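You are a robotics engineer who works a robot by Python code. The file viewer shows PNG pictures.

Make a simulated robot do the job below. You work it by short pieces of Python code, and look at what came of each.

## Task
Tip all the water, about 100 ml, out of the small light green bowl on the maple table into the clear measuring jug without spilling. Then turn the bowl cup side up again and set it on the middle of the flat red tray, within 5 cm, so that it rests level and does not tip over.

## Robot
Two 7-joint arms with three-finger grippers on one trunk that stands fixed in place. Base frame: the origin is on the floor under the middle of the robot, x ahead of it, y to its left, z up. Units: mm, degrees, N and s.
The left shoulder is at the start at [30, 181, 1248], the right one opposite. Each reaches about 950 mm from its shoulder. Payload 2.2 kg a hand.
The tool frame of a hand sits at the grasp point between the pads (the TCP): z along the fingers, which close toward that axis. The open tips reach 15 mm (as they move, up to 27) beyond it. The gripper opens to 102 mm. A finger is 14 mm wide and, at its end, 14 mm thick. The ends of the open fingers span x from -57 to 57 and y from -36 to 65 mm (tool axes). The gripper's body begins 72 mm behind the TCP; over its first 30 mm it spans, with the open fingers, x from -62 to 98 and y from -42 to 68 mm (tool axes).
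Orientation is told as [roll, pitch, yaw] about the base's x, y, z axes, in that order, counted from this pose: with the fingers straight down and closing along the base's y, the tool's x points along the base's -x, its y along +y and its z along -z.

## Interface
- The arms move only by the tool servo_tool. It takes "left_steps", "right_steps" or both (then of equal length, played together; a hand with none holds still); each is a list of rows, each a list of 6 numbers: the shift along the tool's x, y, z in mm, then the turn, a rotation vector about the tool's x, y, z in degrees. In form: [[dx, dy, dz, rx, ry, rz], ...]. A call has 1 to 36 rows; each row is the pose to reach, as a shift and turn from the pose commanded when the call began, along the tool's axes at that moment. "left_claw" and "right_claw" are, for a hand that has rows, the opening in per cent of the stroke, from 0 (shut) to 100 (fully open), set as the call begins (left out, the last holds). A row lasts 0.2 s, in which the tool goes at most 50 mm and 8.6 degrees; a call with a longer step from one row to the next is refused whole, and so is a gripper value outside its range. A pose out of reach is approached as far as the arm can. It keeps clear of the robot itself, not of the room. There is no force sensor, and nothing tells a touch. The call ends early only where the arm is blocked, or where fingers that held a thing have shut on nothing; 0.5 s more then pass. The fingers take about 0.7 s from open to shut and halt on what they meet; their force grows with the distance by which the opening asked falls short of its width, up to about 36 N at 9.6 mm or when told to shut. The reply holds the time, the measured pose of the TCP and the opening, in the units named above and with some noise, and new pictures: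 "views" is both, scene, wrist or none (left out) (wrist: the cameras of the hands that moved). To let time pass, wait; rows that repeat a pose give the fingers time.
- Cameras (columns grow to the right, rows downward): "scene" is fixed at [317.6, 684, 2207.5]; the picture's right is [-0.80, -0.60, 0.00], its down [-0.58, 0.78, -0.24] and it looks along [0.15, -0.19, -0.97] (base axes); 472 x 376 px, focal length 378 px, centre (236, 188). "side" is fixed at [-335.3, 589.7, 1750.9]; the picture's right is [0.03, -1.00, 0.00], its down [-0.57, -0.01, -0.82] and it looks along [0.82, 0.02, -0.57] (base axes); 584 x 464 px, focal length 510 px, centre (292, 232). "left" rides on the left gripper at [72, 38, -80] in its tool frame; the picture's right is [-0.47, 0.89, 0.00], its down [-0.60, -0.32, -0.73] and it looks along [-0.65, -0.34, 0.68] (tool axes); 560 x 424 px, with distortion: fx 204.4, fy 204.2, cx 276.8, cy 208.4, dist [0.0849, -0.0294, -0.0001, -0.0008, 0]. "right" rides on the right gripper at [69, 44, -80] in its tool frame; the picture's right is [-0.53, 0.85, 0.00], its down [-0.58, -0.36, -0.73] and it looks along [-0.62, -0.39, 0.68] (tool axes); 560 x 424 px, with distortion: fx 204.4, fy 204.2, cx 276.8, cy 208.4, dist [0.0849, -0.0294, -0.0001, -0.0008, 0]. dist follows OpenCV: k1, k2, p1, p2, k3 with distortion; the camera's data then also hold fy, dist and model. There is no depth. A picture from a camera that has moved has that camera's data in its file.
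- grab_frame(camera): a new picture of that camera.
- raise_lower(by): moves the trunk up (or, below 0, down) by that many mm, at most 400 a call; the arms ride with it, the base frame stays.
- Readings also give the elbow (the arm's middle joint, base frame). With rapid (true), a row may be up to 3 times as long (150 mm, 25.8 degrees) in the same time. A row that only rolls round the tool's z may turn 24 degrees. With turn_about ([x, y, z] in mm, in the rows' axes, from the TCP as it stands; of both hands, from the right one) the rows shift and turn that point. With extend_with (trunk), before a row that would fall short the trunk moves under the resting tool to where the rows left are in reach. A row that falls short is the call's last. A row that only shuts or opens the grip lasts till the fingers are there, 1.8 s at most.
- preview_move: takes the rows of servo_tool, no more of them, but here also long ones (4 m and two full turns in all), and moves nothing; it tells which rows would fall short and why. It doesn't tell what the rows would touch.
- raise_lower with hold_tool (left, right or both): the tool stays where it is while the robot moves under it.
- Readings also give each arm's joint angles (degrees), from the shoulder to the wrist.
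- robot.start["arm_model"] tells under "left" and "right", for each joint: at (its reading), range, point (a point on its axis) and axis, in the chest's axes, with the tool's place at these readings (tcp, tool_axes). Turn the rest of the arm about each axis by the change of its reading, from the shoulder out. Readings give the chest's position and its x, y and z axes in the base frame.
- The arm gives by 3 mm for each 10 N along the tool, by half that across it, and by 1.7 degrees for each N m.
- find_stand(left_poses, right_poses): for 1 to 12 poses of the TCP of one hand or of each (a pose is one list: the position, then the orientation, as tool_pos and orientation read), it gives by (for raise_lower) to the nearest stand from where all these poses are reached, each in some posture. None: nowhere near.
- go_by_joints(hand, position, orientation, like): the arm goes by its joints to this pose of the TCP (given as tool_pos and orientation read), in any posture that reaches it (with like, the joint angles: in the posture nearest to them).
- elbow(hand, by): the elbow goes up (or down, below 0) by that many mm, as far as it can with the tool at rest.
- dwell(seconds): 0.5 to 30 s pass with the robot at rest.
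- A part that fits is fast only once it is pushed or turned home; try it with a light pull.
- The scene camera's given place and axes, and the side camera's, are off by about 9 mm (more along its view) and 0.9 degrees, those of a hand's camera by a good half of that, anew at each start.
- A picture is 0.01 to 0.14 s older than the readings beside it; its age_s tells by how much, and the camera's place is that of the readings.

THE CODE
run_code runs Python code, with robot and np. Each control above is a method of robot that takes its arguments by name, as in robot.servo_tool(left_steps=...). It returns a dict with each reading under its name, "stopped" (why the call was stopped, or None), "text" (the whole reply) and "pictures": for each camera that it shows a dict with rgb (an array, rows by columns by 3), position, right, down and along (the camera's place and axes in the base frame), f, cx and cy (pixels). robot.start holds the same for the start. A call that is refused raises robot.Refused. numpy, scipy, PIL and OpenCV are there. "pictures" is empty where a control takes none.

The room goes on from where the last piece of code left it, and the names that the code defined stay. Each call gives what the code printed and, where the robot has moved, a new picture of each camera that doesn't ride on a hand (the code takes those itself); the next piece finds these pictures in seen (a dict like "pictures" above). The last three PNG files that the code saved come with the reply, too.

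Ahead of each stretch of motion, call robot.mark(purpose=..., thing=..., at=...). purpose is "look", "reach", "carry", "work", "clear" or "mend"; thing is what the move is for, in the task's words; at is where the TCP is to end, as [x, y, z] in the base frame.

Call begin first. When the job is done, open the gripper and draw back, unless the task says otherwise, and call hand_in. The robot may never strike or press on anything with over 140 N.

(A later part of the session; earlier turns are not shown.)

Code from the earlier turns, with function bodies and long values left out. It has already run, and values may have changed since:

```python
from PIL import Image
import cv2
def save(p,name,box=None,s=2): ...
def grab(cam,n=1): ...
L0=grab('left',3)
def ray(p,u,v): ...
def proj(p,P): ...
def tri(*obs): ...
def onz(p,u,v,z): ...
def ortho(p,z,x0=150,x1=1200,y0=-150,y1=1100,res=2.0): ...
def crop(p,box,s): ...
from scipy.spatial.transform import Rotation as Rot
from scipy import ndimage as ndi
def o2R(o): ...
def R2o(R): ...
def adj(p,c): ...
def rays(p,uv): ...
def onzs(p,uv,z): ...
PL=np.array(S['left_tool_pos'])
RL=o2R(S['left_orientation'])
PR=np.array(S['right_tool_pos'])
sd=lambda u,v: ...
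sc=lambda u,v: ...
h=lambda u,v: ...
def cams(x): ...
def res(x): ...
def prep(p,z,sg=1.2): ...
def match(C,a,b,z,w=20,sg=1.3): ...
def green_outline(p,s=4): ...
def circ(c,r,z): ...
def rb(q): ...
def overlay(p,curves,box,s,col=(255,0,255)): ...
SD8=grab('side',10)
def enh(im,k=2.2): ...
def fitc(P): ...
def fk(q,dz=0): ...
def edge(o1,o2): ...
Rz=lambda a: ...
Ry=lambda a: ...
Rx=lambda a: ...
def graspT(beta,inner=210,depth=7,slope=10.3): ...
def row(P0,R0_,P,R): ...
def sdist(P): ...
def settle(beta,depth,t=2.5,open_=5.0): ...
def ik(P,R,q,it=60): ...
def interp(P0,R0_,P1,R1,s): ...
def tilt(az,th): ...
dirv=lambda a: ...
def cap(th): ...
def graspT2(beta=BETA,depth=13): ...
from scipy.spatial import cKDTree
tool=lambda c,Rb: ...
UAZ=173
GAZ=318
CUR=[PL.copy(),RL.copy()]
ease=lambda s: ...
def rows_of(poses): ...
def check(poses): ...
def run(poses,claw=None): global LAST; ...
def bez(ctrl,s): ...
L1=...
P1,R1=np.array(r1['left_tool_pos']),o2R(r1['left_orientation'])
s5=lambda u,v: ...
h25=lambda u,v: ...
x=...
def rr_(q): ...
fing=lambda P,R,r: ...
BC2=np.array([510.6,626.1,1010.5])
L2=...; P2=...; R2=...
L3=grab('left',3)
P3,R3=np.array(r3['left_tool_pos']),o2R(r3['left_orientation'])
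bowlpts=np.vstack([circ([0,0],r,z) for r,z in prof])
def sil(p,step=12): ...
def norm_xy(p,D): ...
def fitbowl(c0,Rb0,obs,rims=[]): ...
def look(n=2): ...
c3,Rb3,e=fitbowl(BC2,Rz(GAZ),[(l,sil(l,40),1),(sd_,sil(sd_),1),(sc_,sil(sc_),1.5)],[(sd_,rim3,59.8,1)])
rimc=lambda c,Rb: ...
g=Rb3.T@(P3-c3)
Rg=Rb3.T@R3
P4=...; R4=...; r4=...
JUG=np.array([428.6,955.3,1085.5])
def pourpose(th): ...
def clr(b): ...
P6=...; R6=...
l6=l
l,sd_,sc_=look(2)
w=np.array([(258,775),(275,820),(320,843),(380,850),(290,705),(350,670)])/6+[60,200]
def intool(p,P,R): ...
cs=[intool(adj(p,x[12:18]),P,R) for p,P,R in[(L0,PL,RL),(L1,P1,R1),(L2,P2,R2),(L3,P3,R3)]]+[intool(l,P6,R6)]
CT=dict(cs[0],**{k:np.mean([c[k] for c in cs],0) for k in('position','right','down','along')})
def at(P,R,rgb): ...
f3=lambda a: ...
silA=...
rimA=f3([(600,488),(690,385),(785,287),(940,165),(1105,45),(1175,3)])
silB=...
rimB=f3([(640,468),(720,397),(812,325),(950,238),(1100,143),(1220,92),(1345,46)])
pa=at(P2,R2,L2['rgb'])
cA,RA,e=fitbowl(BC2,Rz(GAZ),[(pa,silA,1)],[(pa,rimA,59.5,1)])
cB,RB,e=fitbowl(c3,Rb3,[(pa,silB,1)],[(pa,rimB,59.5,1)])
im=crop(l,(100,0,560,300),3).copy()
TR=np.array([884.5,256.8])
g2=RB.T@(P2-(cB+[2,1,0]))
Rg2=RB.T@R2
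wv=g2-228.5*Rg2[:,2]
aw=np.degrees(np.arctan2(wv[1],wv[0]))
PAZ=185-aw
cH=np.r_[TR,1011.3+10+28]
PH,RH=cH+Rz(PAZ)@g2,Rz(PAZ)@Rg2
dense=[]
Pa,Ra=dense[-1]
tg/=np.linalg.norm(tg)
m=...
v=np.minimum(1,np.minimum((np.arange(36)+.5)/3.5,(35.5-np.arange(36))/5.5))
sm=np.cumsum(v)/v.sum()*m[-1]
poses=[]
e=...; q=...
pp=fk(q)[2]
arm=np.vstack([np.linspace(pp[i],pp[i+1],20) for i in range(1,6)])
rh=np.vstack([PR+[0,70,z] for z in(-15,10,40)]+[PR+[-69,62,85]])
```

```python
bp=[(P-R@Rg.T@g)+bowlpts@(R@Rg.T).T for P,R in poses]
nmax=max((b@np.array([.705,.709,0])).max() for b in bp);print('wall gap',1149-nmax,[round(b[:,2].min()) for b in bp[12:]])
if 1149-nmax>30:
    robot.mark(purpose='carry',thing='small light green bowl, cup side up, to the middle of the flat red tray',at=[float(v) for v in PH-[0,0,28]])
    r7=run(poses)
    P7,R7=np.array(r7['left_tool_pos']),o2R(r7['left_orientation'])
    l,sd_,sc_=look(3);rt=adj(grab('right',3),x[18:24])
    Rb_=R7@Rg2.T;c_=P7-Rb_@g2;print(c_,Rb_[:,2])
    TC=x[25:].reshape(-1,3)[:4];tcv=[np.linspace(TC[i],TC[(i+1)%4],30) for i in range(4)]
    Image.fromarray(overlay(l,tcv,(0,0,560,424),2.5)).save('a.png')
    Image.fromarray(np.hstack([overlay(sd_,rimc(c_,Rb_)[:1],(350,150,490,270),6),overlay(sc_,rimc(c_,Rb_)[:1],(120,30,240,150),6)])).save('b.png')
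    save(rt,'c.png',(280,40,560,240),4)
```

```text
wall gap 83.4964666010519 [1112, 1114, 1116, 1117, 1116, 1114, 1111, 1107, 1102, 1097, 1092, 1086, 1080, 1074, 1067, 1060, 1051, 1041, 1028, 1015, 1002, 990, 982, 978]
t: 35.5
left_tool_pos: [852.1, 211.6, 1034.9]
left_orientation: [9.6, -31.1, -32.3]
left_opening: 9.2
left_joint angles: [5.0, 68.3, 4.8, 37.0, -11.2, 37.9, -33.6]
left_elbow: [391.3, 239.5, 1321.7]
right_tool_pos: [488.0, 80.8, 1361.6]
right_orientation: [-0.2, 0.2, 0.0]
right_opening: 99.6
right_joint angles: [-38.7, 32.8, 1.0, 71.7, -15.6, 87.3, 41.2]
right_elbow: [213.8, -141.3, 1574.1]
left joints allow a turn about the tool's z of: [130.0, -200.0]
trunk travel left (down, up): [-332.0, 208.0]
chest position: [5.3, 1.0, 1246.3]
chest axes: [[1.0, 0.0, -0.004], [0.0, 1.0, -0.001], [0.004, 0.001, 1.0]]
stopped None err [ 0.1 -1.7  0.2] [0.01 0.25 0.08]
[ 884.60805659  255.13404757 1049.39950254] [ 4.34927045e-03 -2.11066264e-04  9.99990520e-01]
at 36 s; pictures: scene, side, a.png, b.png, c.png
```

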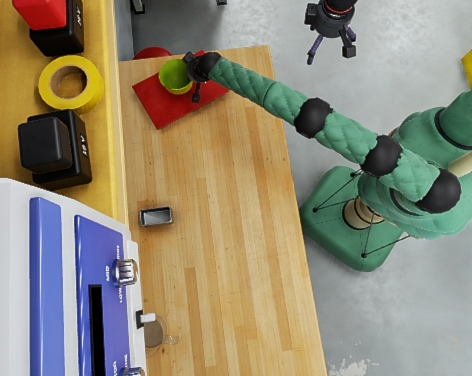

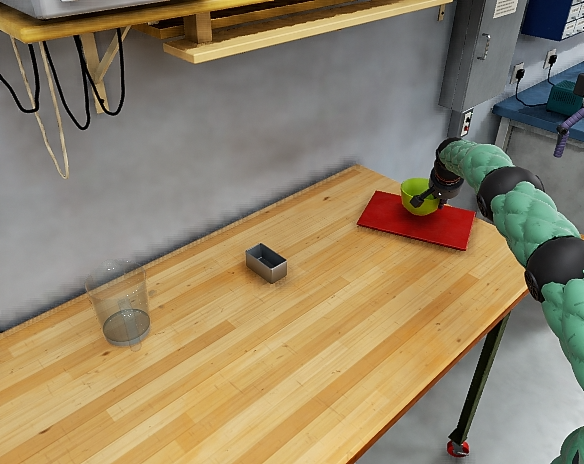

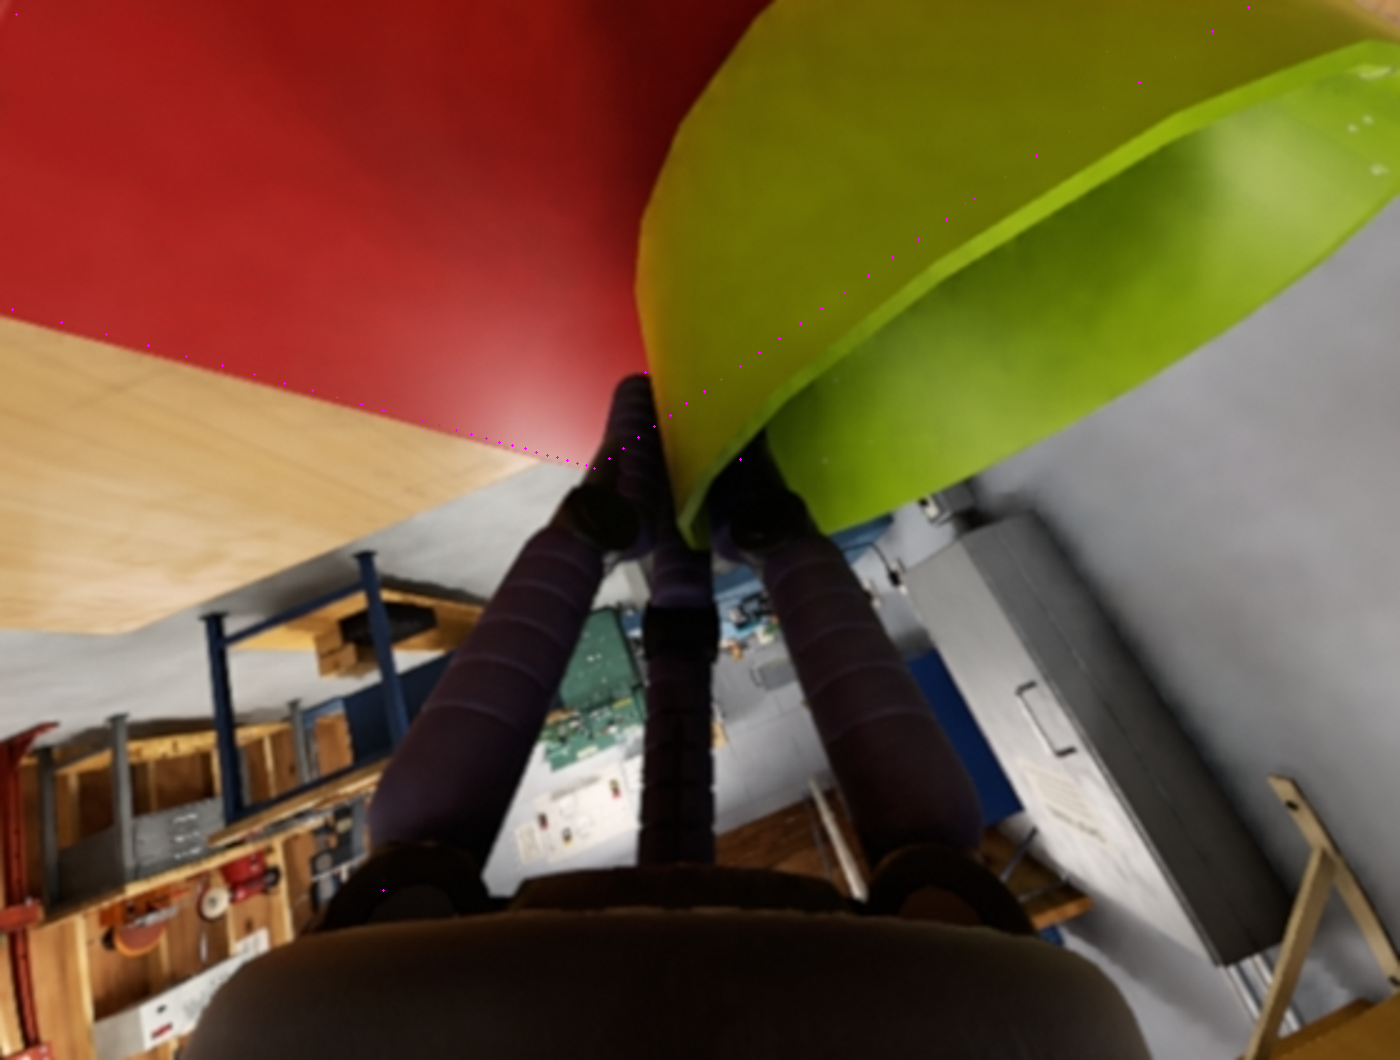

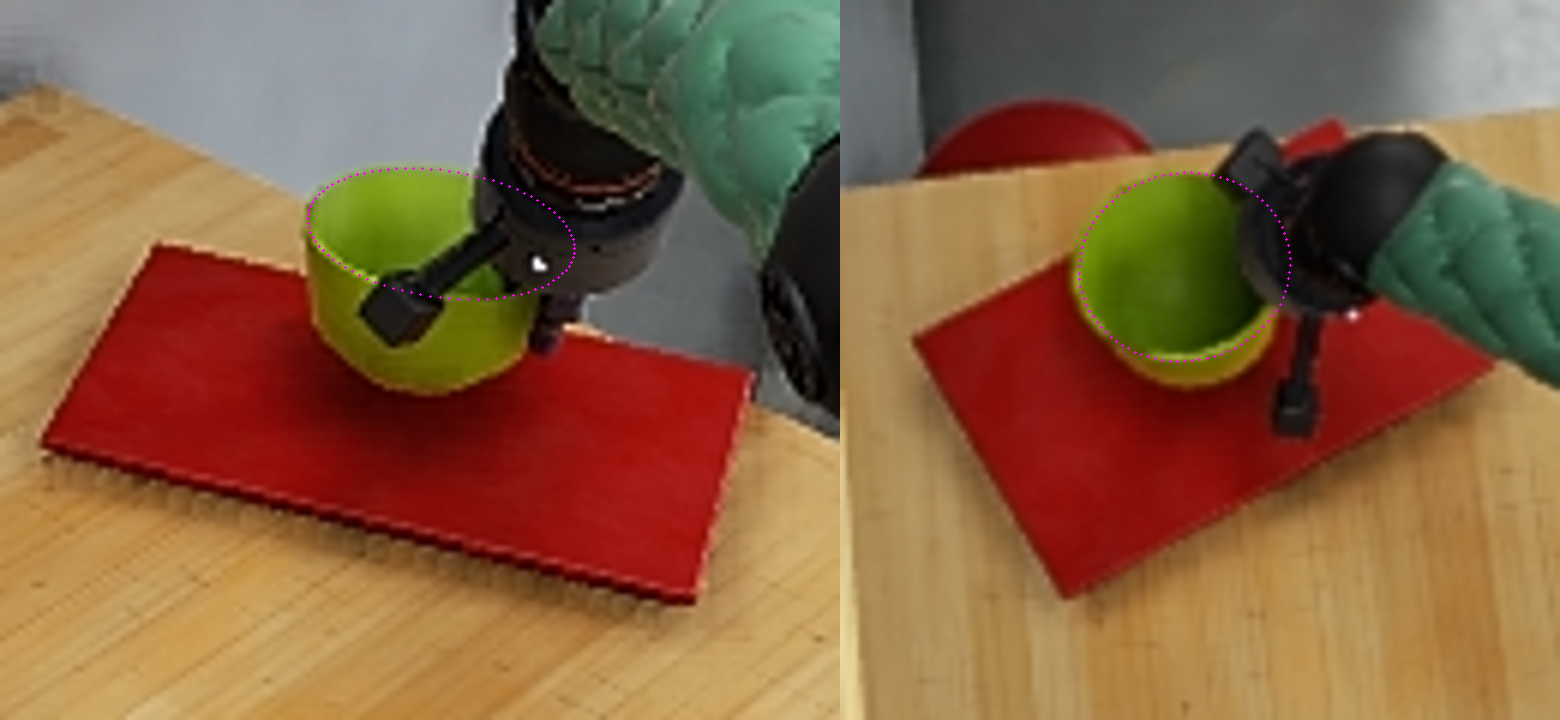

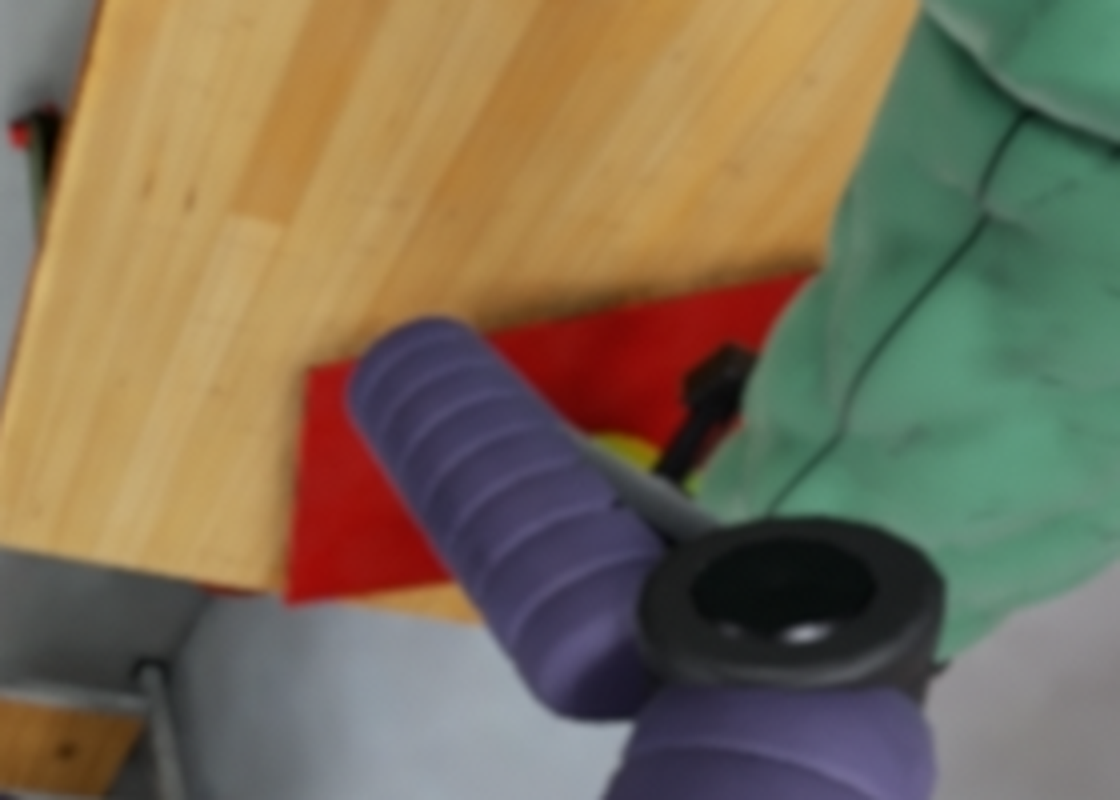

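```python
l7=l
CUR[:]=[P7,R7]
cD=np.r_[TR,1021.0];PD=cD+Rz(PAZ)@g2
N=7
poses=[interp(P7,R7,PD,RH,ease(i/N)) for i in range(1,N+1)]
if check(poses):
    robot.mark(purpose='carry',thing='small light green bowl onto the middle of the flat red tray',at=[float(v) for v in PD])
    r8=run(poses)
    P8,R8=np.array(r8['left_tool_pos']),o2R(r8['left_orientation'])
    l,sd_,sc_=look(3)
    Rb_=R8@Rg2.T;c_=P8-Rb_@g2;print(c_,Rb_[:,2])
    im=overlay(l,tcv+[x[25:].reshape(-1,3)[4:5]],(0,0,560,300),2.5)
    for u,v in np.vstack([silB,rimB]): cv2.circle(im,(int(u*2.5),int(v*2.5)),3,(0,0,255),-1)
    Image.fromarray(im).save('a.png')
    Image.fromarray(np.hstack([overlay(sd_,rimc(c_,Rb_)[:1],(350,150,490,270),6),overlay(sc_,rimc(c_,Rb_)[:1],(120,30,240,150),6)])).save('b.png')
```

```text
rows 7 max step 6.4 0.1 every row is in reach
t: 37.4
left_tool_pos: [851.7, 214.0, 1011.5]
left_orientation: [10.2, -31.5, -32.5]
left_opening: 9.2
left_joint angles: [5.8, 69.9, 5.5, 36.5, -11.3, 35.4, -34.1]
left_elbow: [395.8, 242.9, 1304.9]
right_tool_pos: [488.6, 80.4, 1363.1]
right_orientation: [-0.2, 0.2, 0.0]
right_opening: 99.6
right_joint angles: [-38.7, 32.9, 1.0, 71.6, -15.6, 87.3, 41.2]
right_elbow: [216.8, -141.5, 1569.7]
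left joints allow a turn about the tool's z of: [130.0, -200.0]
trunk travel left (down, up): [-332.0, 208.0]
chest position: [4.4, 0.8, 1248.3]
chest axes: [[1.0, 0.0, -0.0031], [0.0, 1.0, -0.0007], [0.0031, 0.0007, 1.0]]
stopped None err [-0.3  0.7  5.1] [ 0.23 -0.36  0.2 ]
[ 883.96544281  257.54091372 1026.51175031] [-0.00633549 -0.00402718  0.99997182]
at 37 s; pictures: scene, side, a.png, b.png
```

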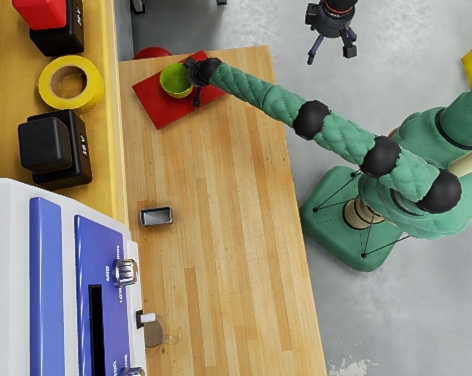

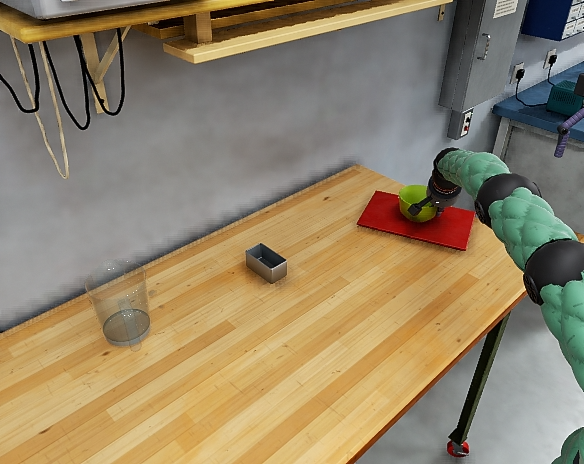

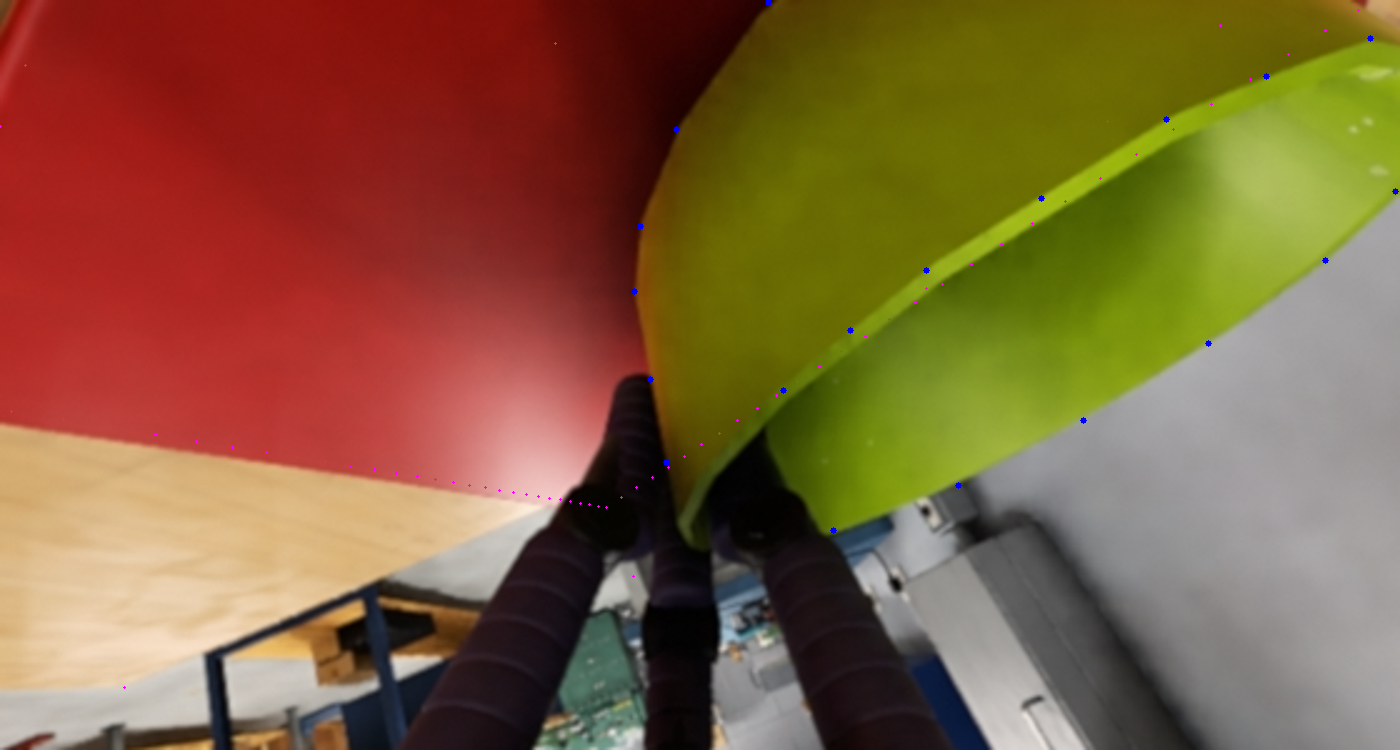

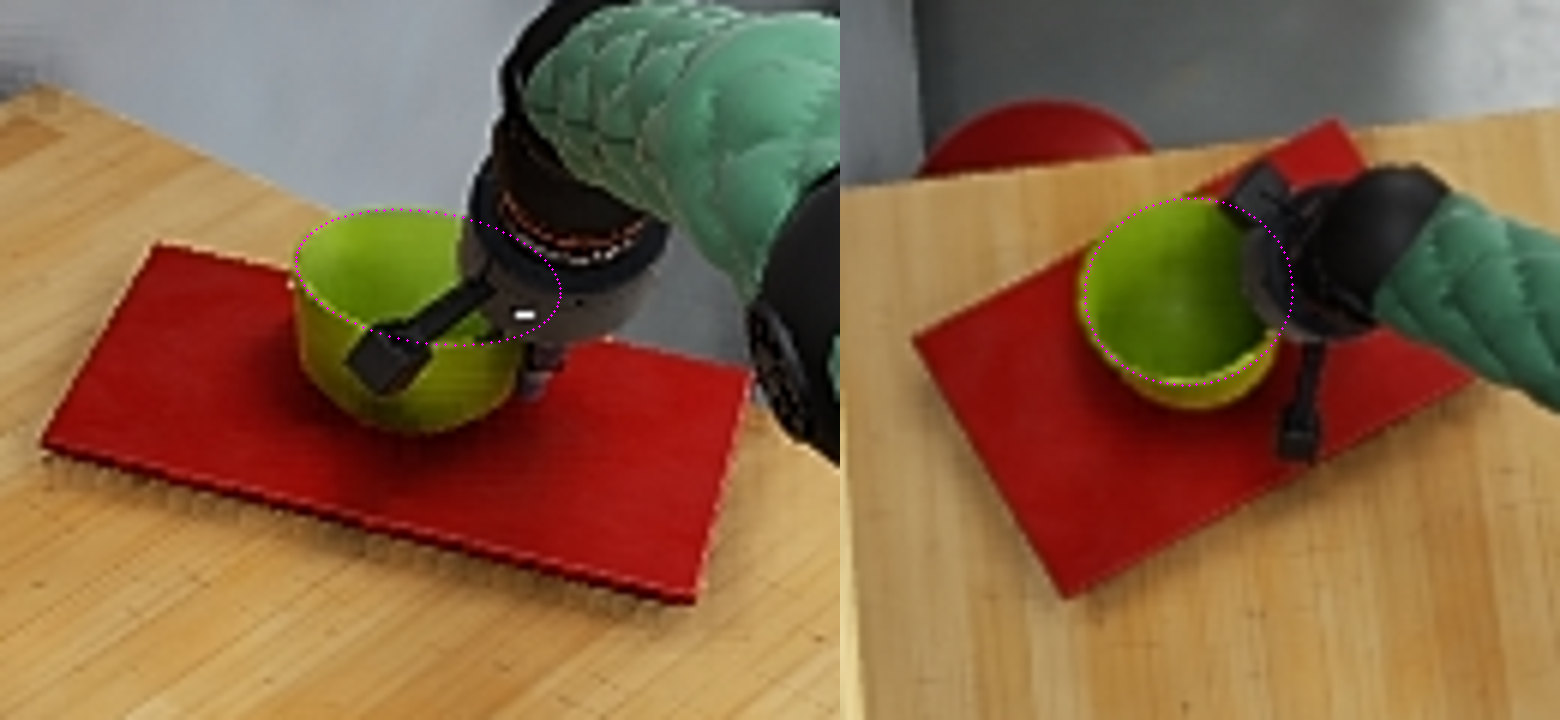

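```python
P0_,R0_=CUR
up=np.array([0,0,4.]);zt=R0_[:,2];Pe=P0_+up-130*zt+[0,25,15]
poses=[(P0_+up*k,R0_) for k in (.7,1,1,1)]+[(bez([P0_+up,P0_+up-90*zt,Pe],ease(i/9)),R0_) for i in range(1,10)]
if check(poses):
    robot.mark(purpose='clear',thing='small light green bowl',at=[float(v) for v in Pe])
    r9=run(poses,45)
    l,sd_,sc_=look(4)
    cF,RF,e=fitbowl(c_,Rb_,[(l,sil(l,20),1),(sd_,sil(sd_),1),(sc_,sil(sc_),1.5)]);print(cF.round(1),'tilt',np.degrees(np.arccos(RF[2,2])).round(1),e,'off middle',np.linalg.norm(cF[:2]-TC[:,:2].mean(0)).round(1))
    save(l,'a.png',s=2)
    Image.fromarray(np.hstack([crop(sd_,(350,150,490,270),6),crop(sc_,(120,30,240,150),6)])).save('b.png')
    Image.fromarray(np.vstack([crop(SD8,(40,235,340,385),4),crop(sd_,(40,235,340,385),4)])).save('c.png')
```

```text
rows 13 max step 25.8 0.0 every row is in reach
t: 40.5
left_tool_pos: [783.5, 256.4, 1135.4]
left_orientation: [9.6, -31.3, -32.3]
left_opening: 44.1
left_joint angles: [6.3, 42.2, 12.3, 58.8, -11.0, 34.2, -34.3]
left_elbow: [328.7, 287.1, 1441.1]
right_tool_pos: [488.1, 80.1, 1361.6]
right_orientation: [-0.2, 0.2, 0.0]
right_opening: 99.6
right_joint angles: [-38.7, 32.9, 1.0, 71.7, -15.6, 87.4, 41.2]
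right_elbow: [216.8, -141.5, 1569.7]
left joints allow a turn about the tool's z of: [130.0, -200.0]
trunk travel left (down, up): [-332.0, 208.0]
chest position: [5.5, 1.0, 1246.6]
chest axes: [[1.0, 0.0, -0.0037], [0.0, 1.0, -0.0012], [0.0037, 0.0012, 1.0]]
stopped None err [-0.5  0.9  0.6] [-0.09  0.08  0.08]
[ 890.9  255.2 1022.4] tilt 1.1 2.4543325890584065 off middle 4.3
at 40 s; pictures: scene, side, a.png, b.png, c.png
```

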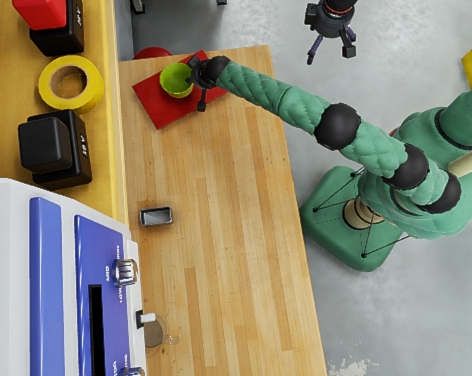

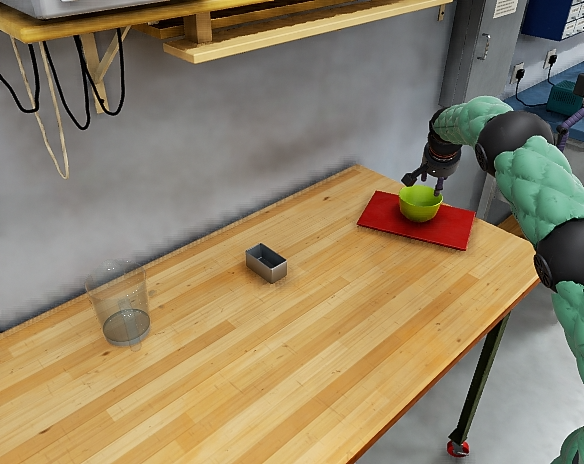

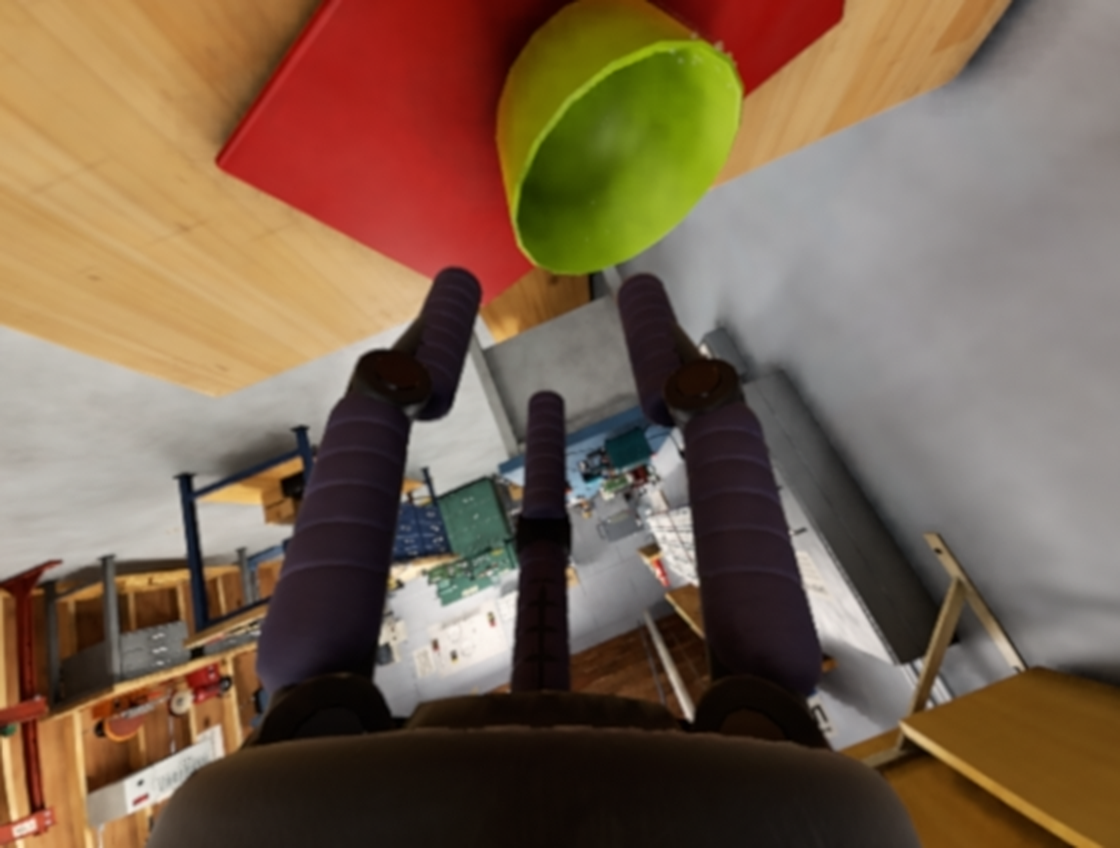

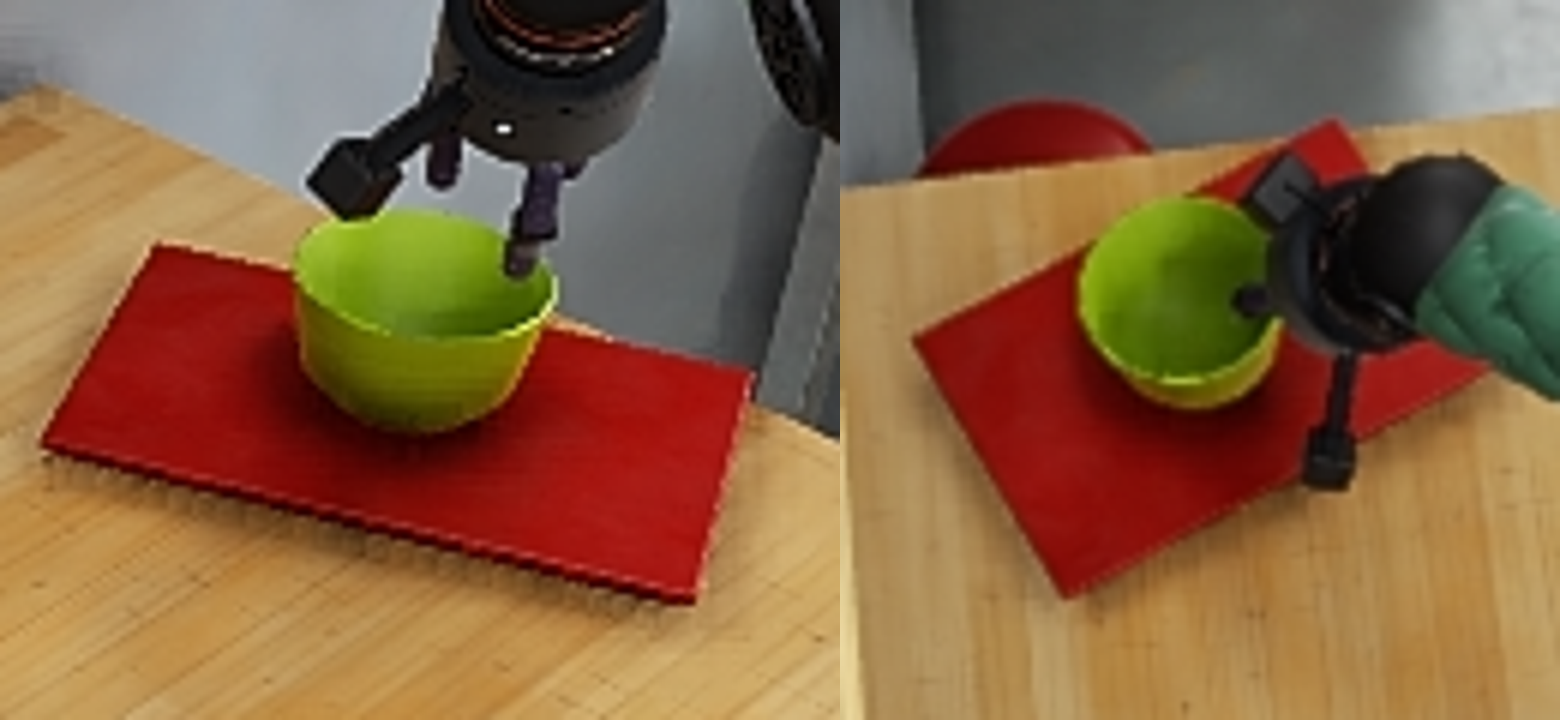

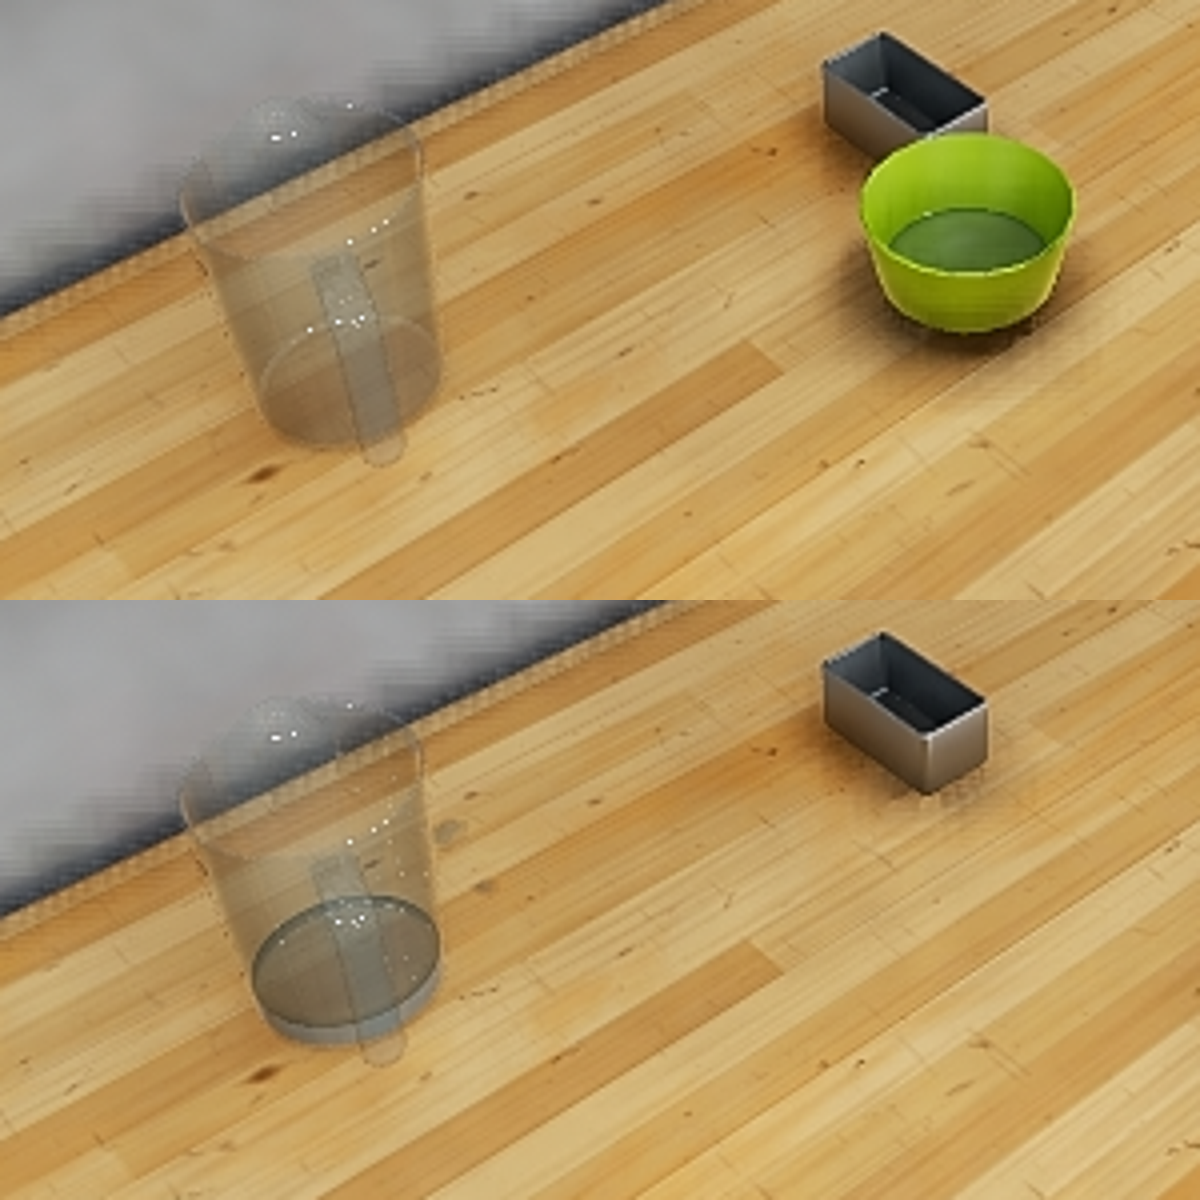

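```python
SDf=grab('side',10);SCf=grab('scene',8)
def diff(a,b):
    d=np.log(b['rgb'].astype(float)+5)-np.log(a['rgb'].astype(float)+5);d=d-ndi.median_filter(d,size=(31,31,1));return {'rgb':np.clip(128+d*700,0,255).astype(np.uint8)}
Image.fromarray(crop(diff(SD8,SDf),(40,170,440,400),3.5)).save('a.png')
Image.fromarray(np.hstack([crop(SD8,(120,265,190,335),10),crop(SDf,(120,265,190,335),10)])).save('b.png')
print(onzs(sd_,[(40+436/4,235+230/4),(40+463/4,235+230/4),(40+485/4,235+288/4)],941).round())
w=np.array([(252,975),(275,1015),(330,1028),(400,1005),(440,945),(420,908),(370,896),(300,915)])/4+[40,235-150]
for z in (955,957,959): print(z,fitc(onzs(sd_,w,z)))
```

```text
[[551. 942. 941.]
 [552. 926. 941.]
 [504. 902. 941.]]
955 (array([431.1, 956.5]), np.float64(48.8), np.float64(0.37))
957 (array([429.2, 955.6]), np.float64(48.7), np.float64(0.37))
959 (array([427.2, 954.7]), np.float64(48.6), np.float64(0.37))
at 40 s; pictures: a.png, b.png
```

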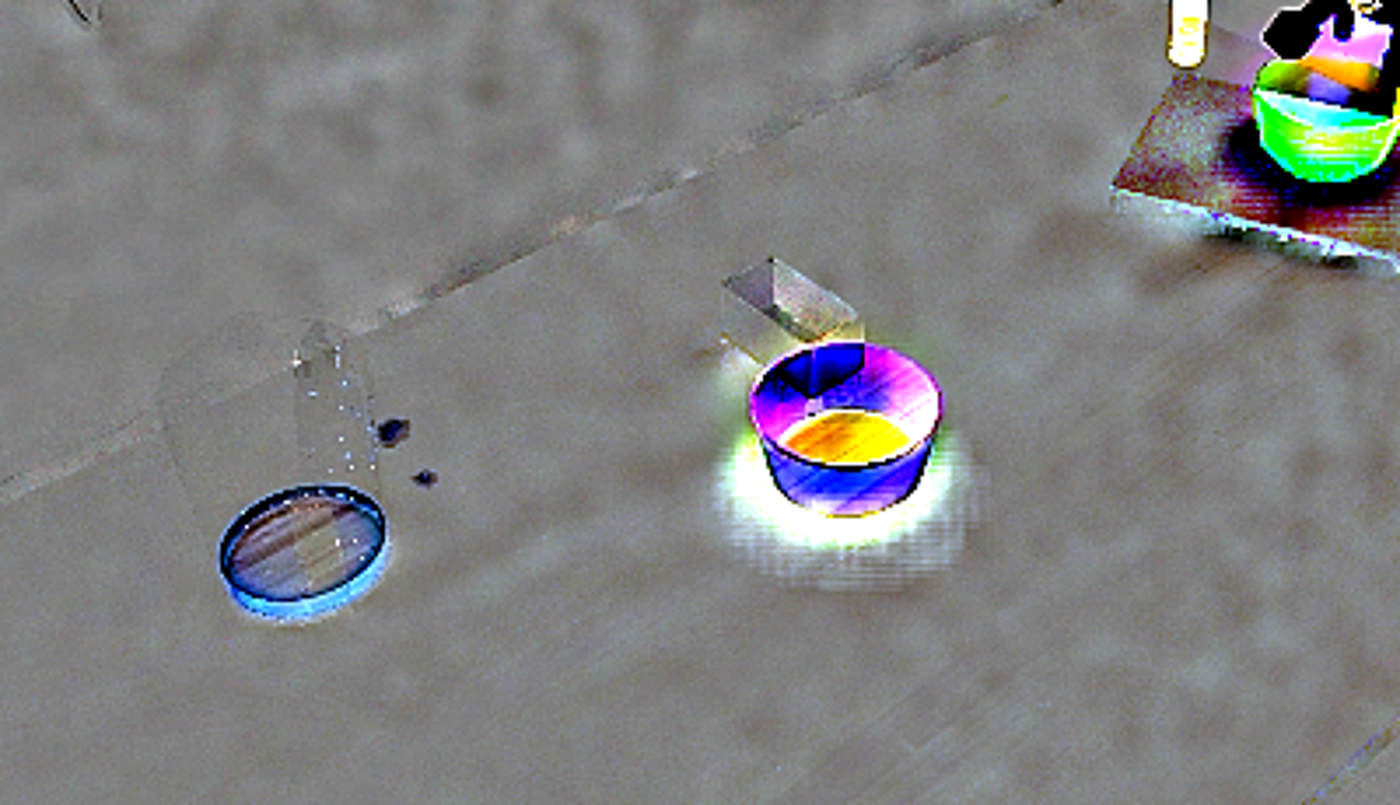

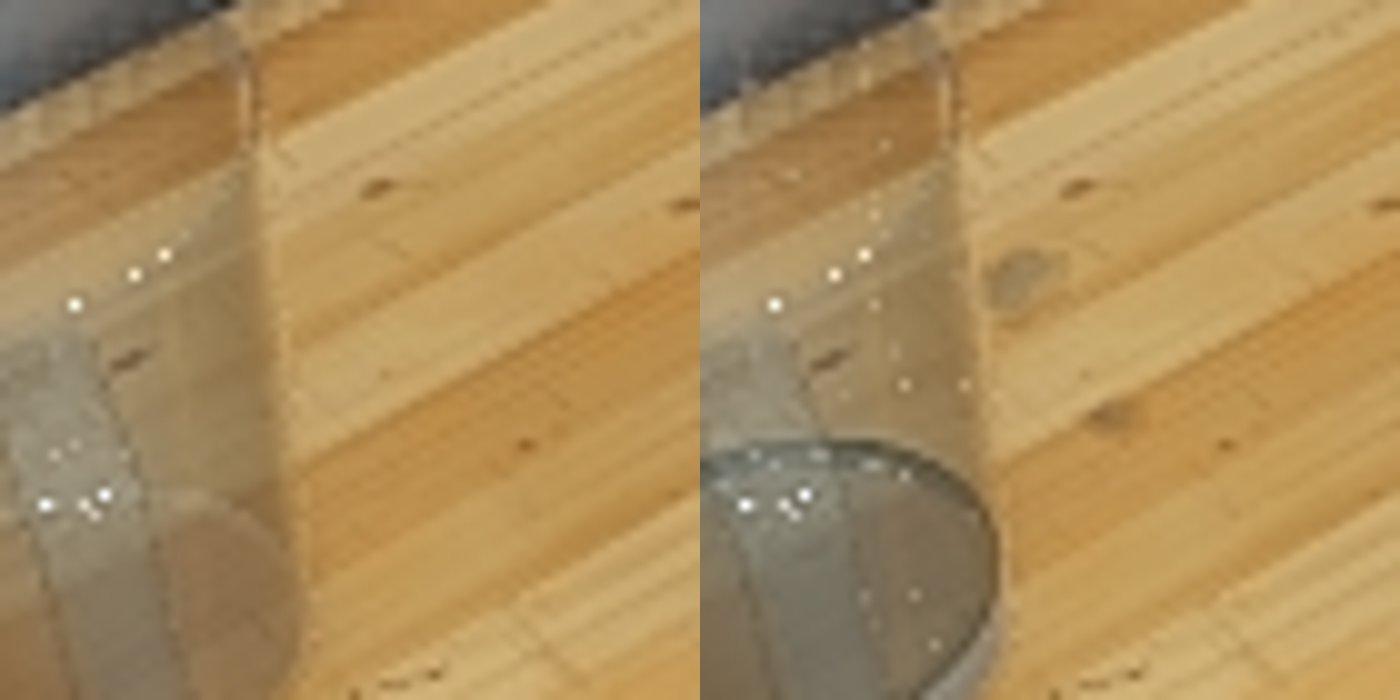

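Request:
hand_in()

```text
Handed in.
```

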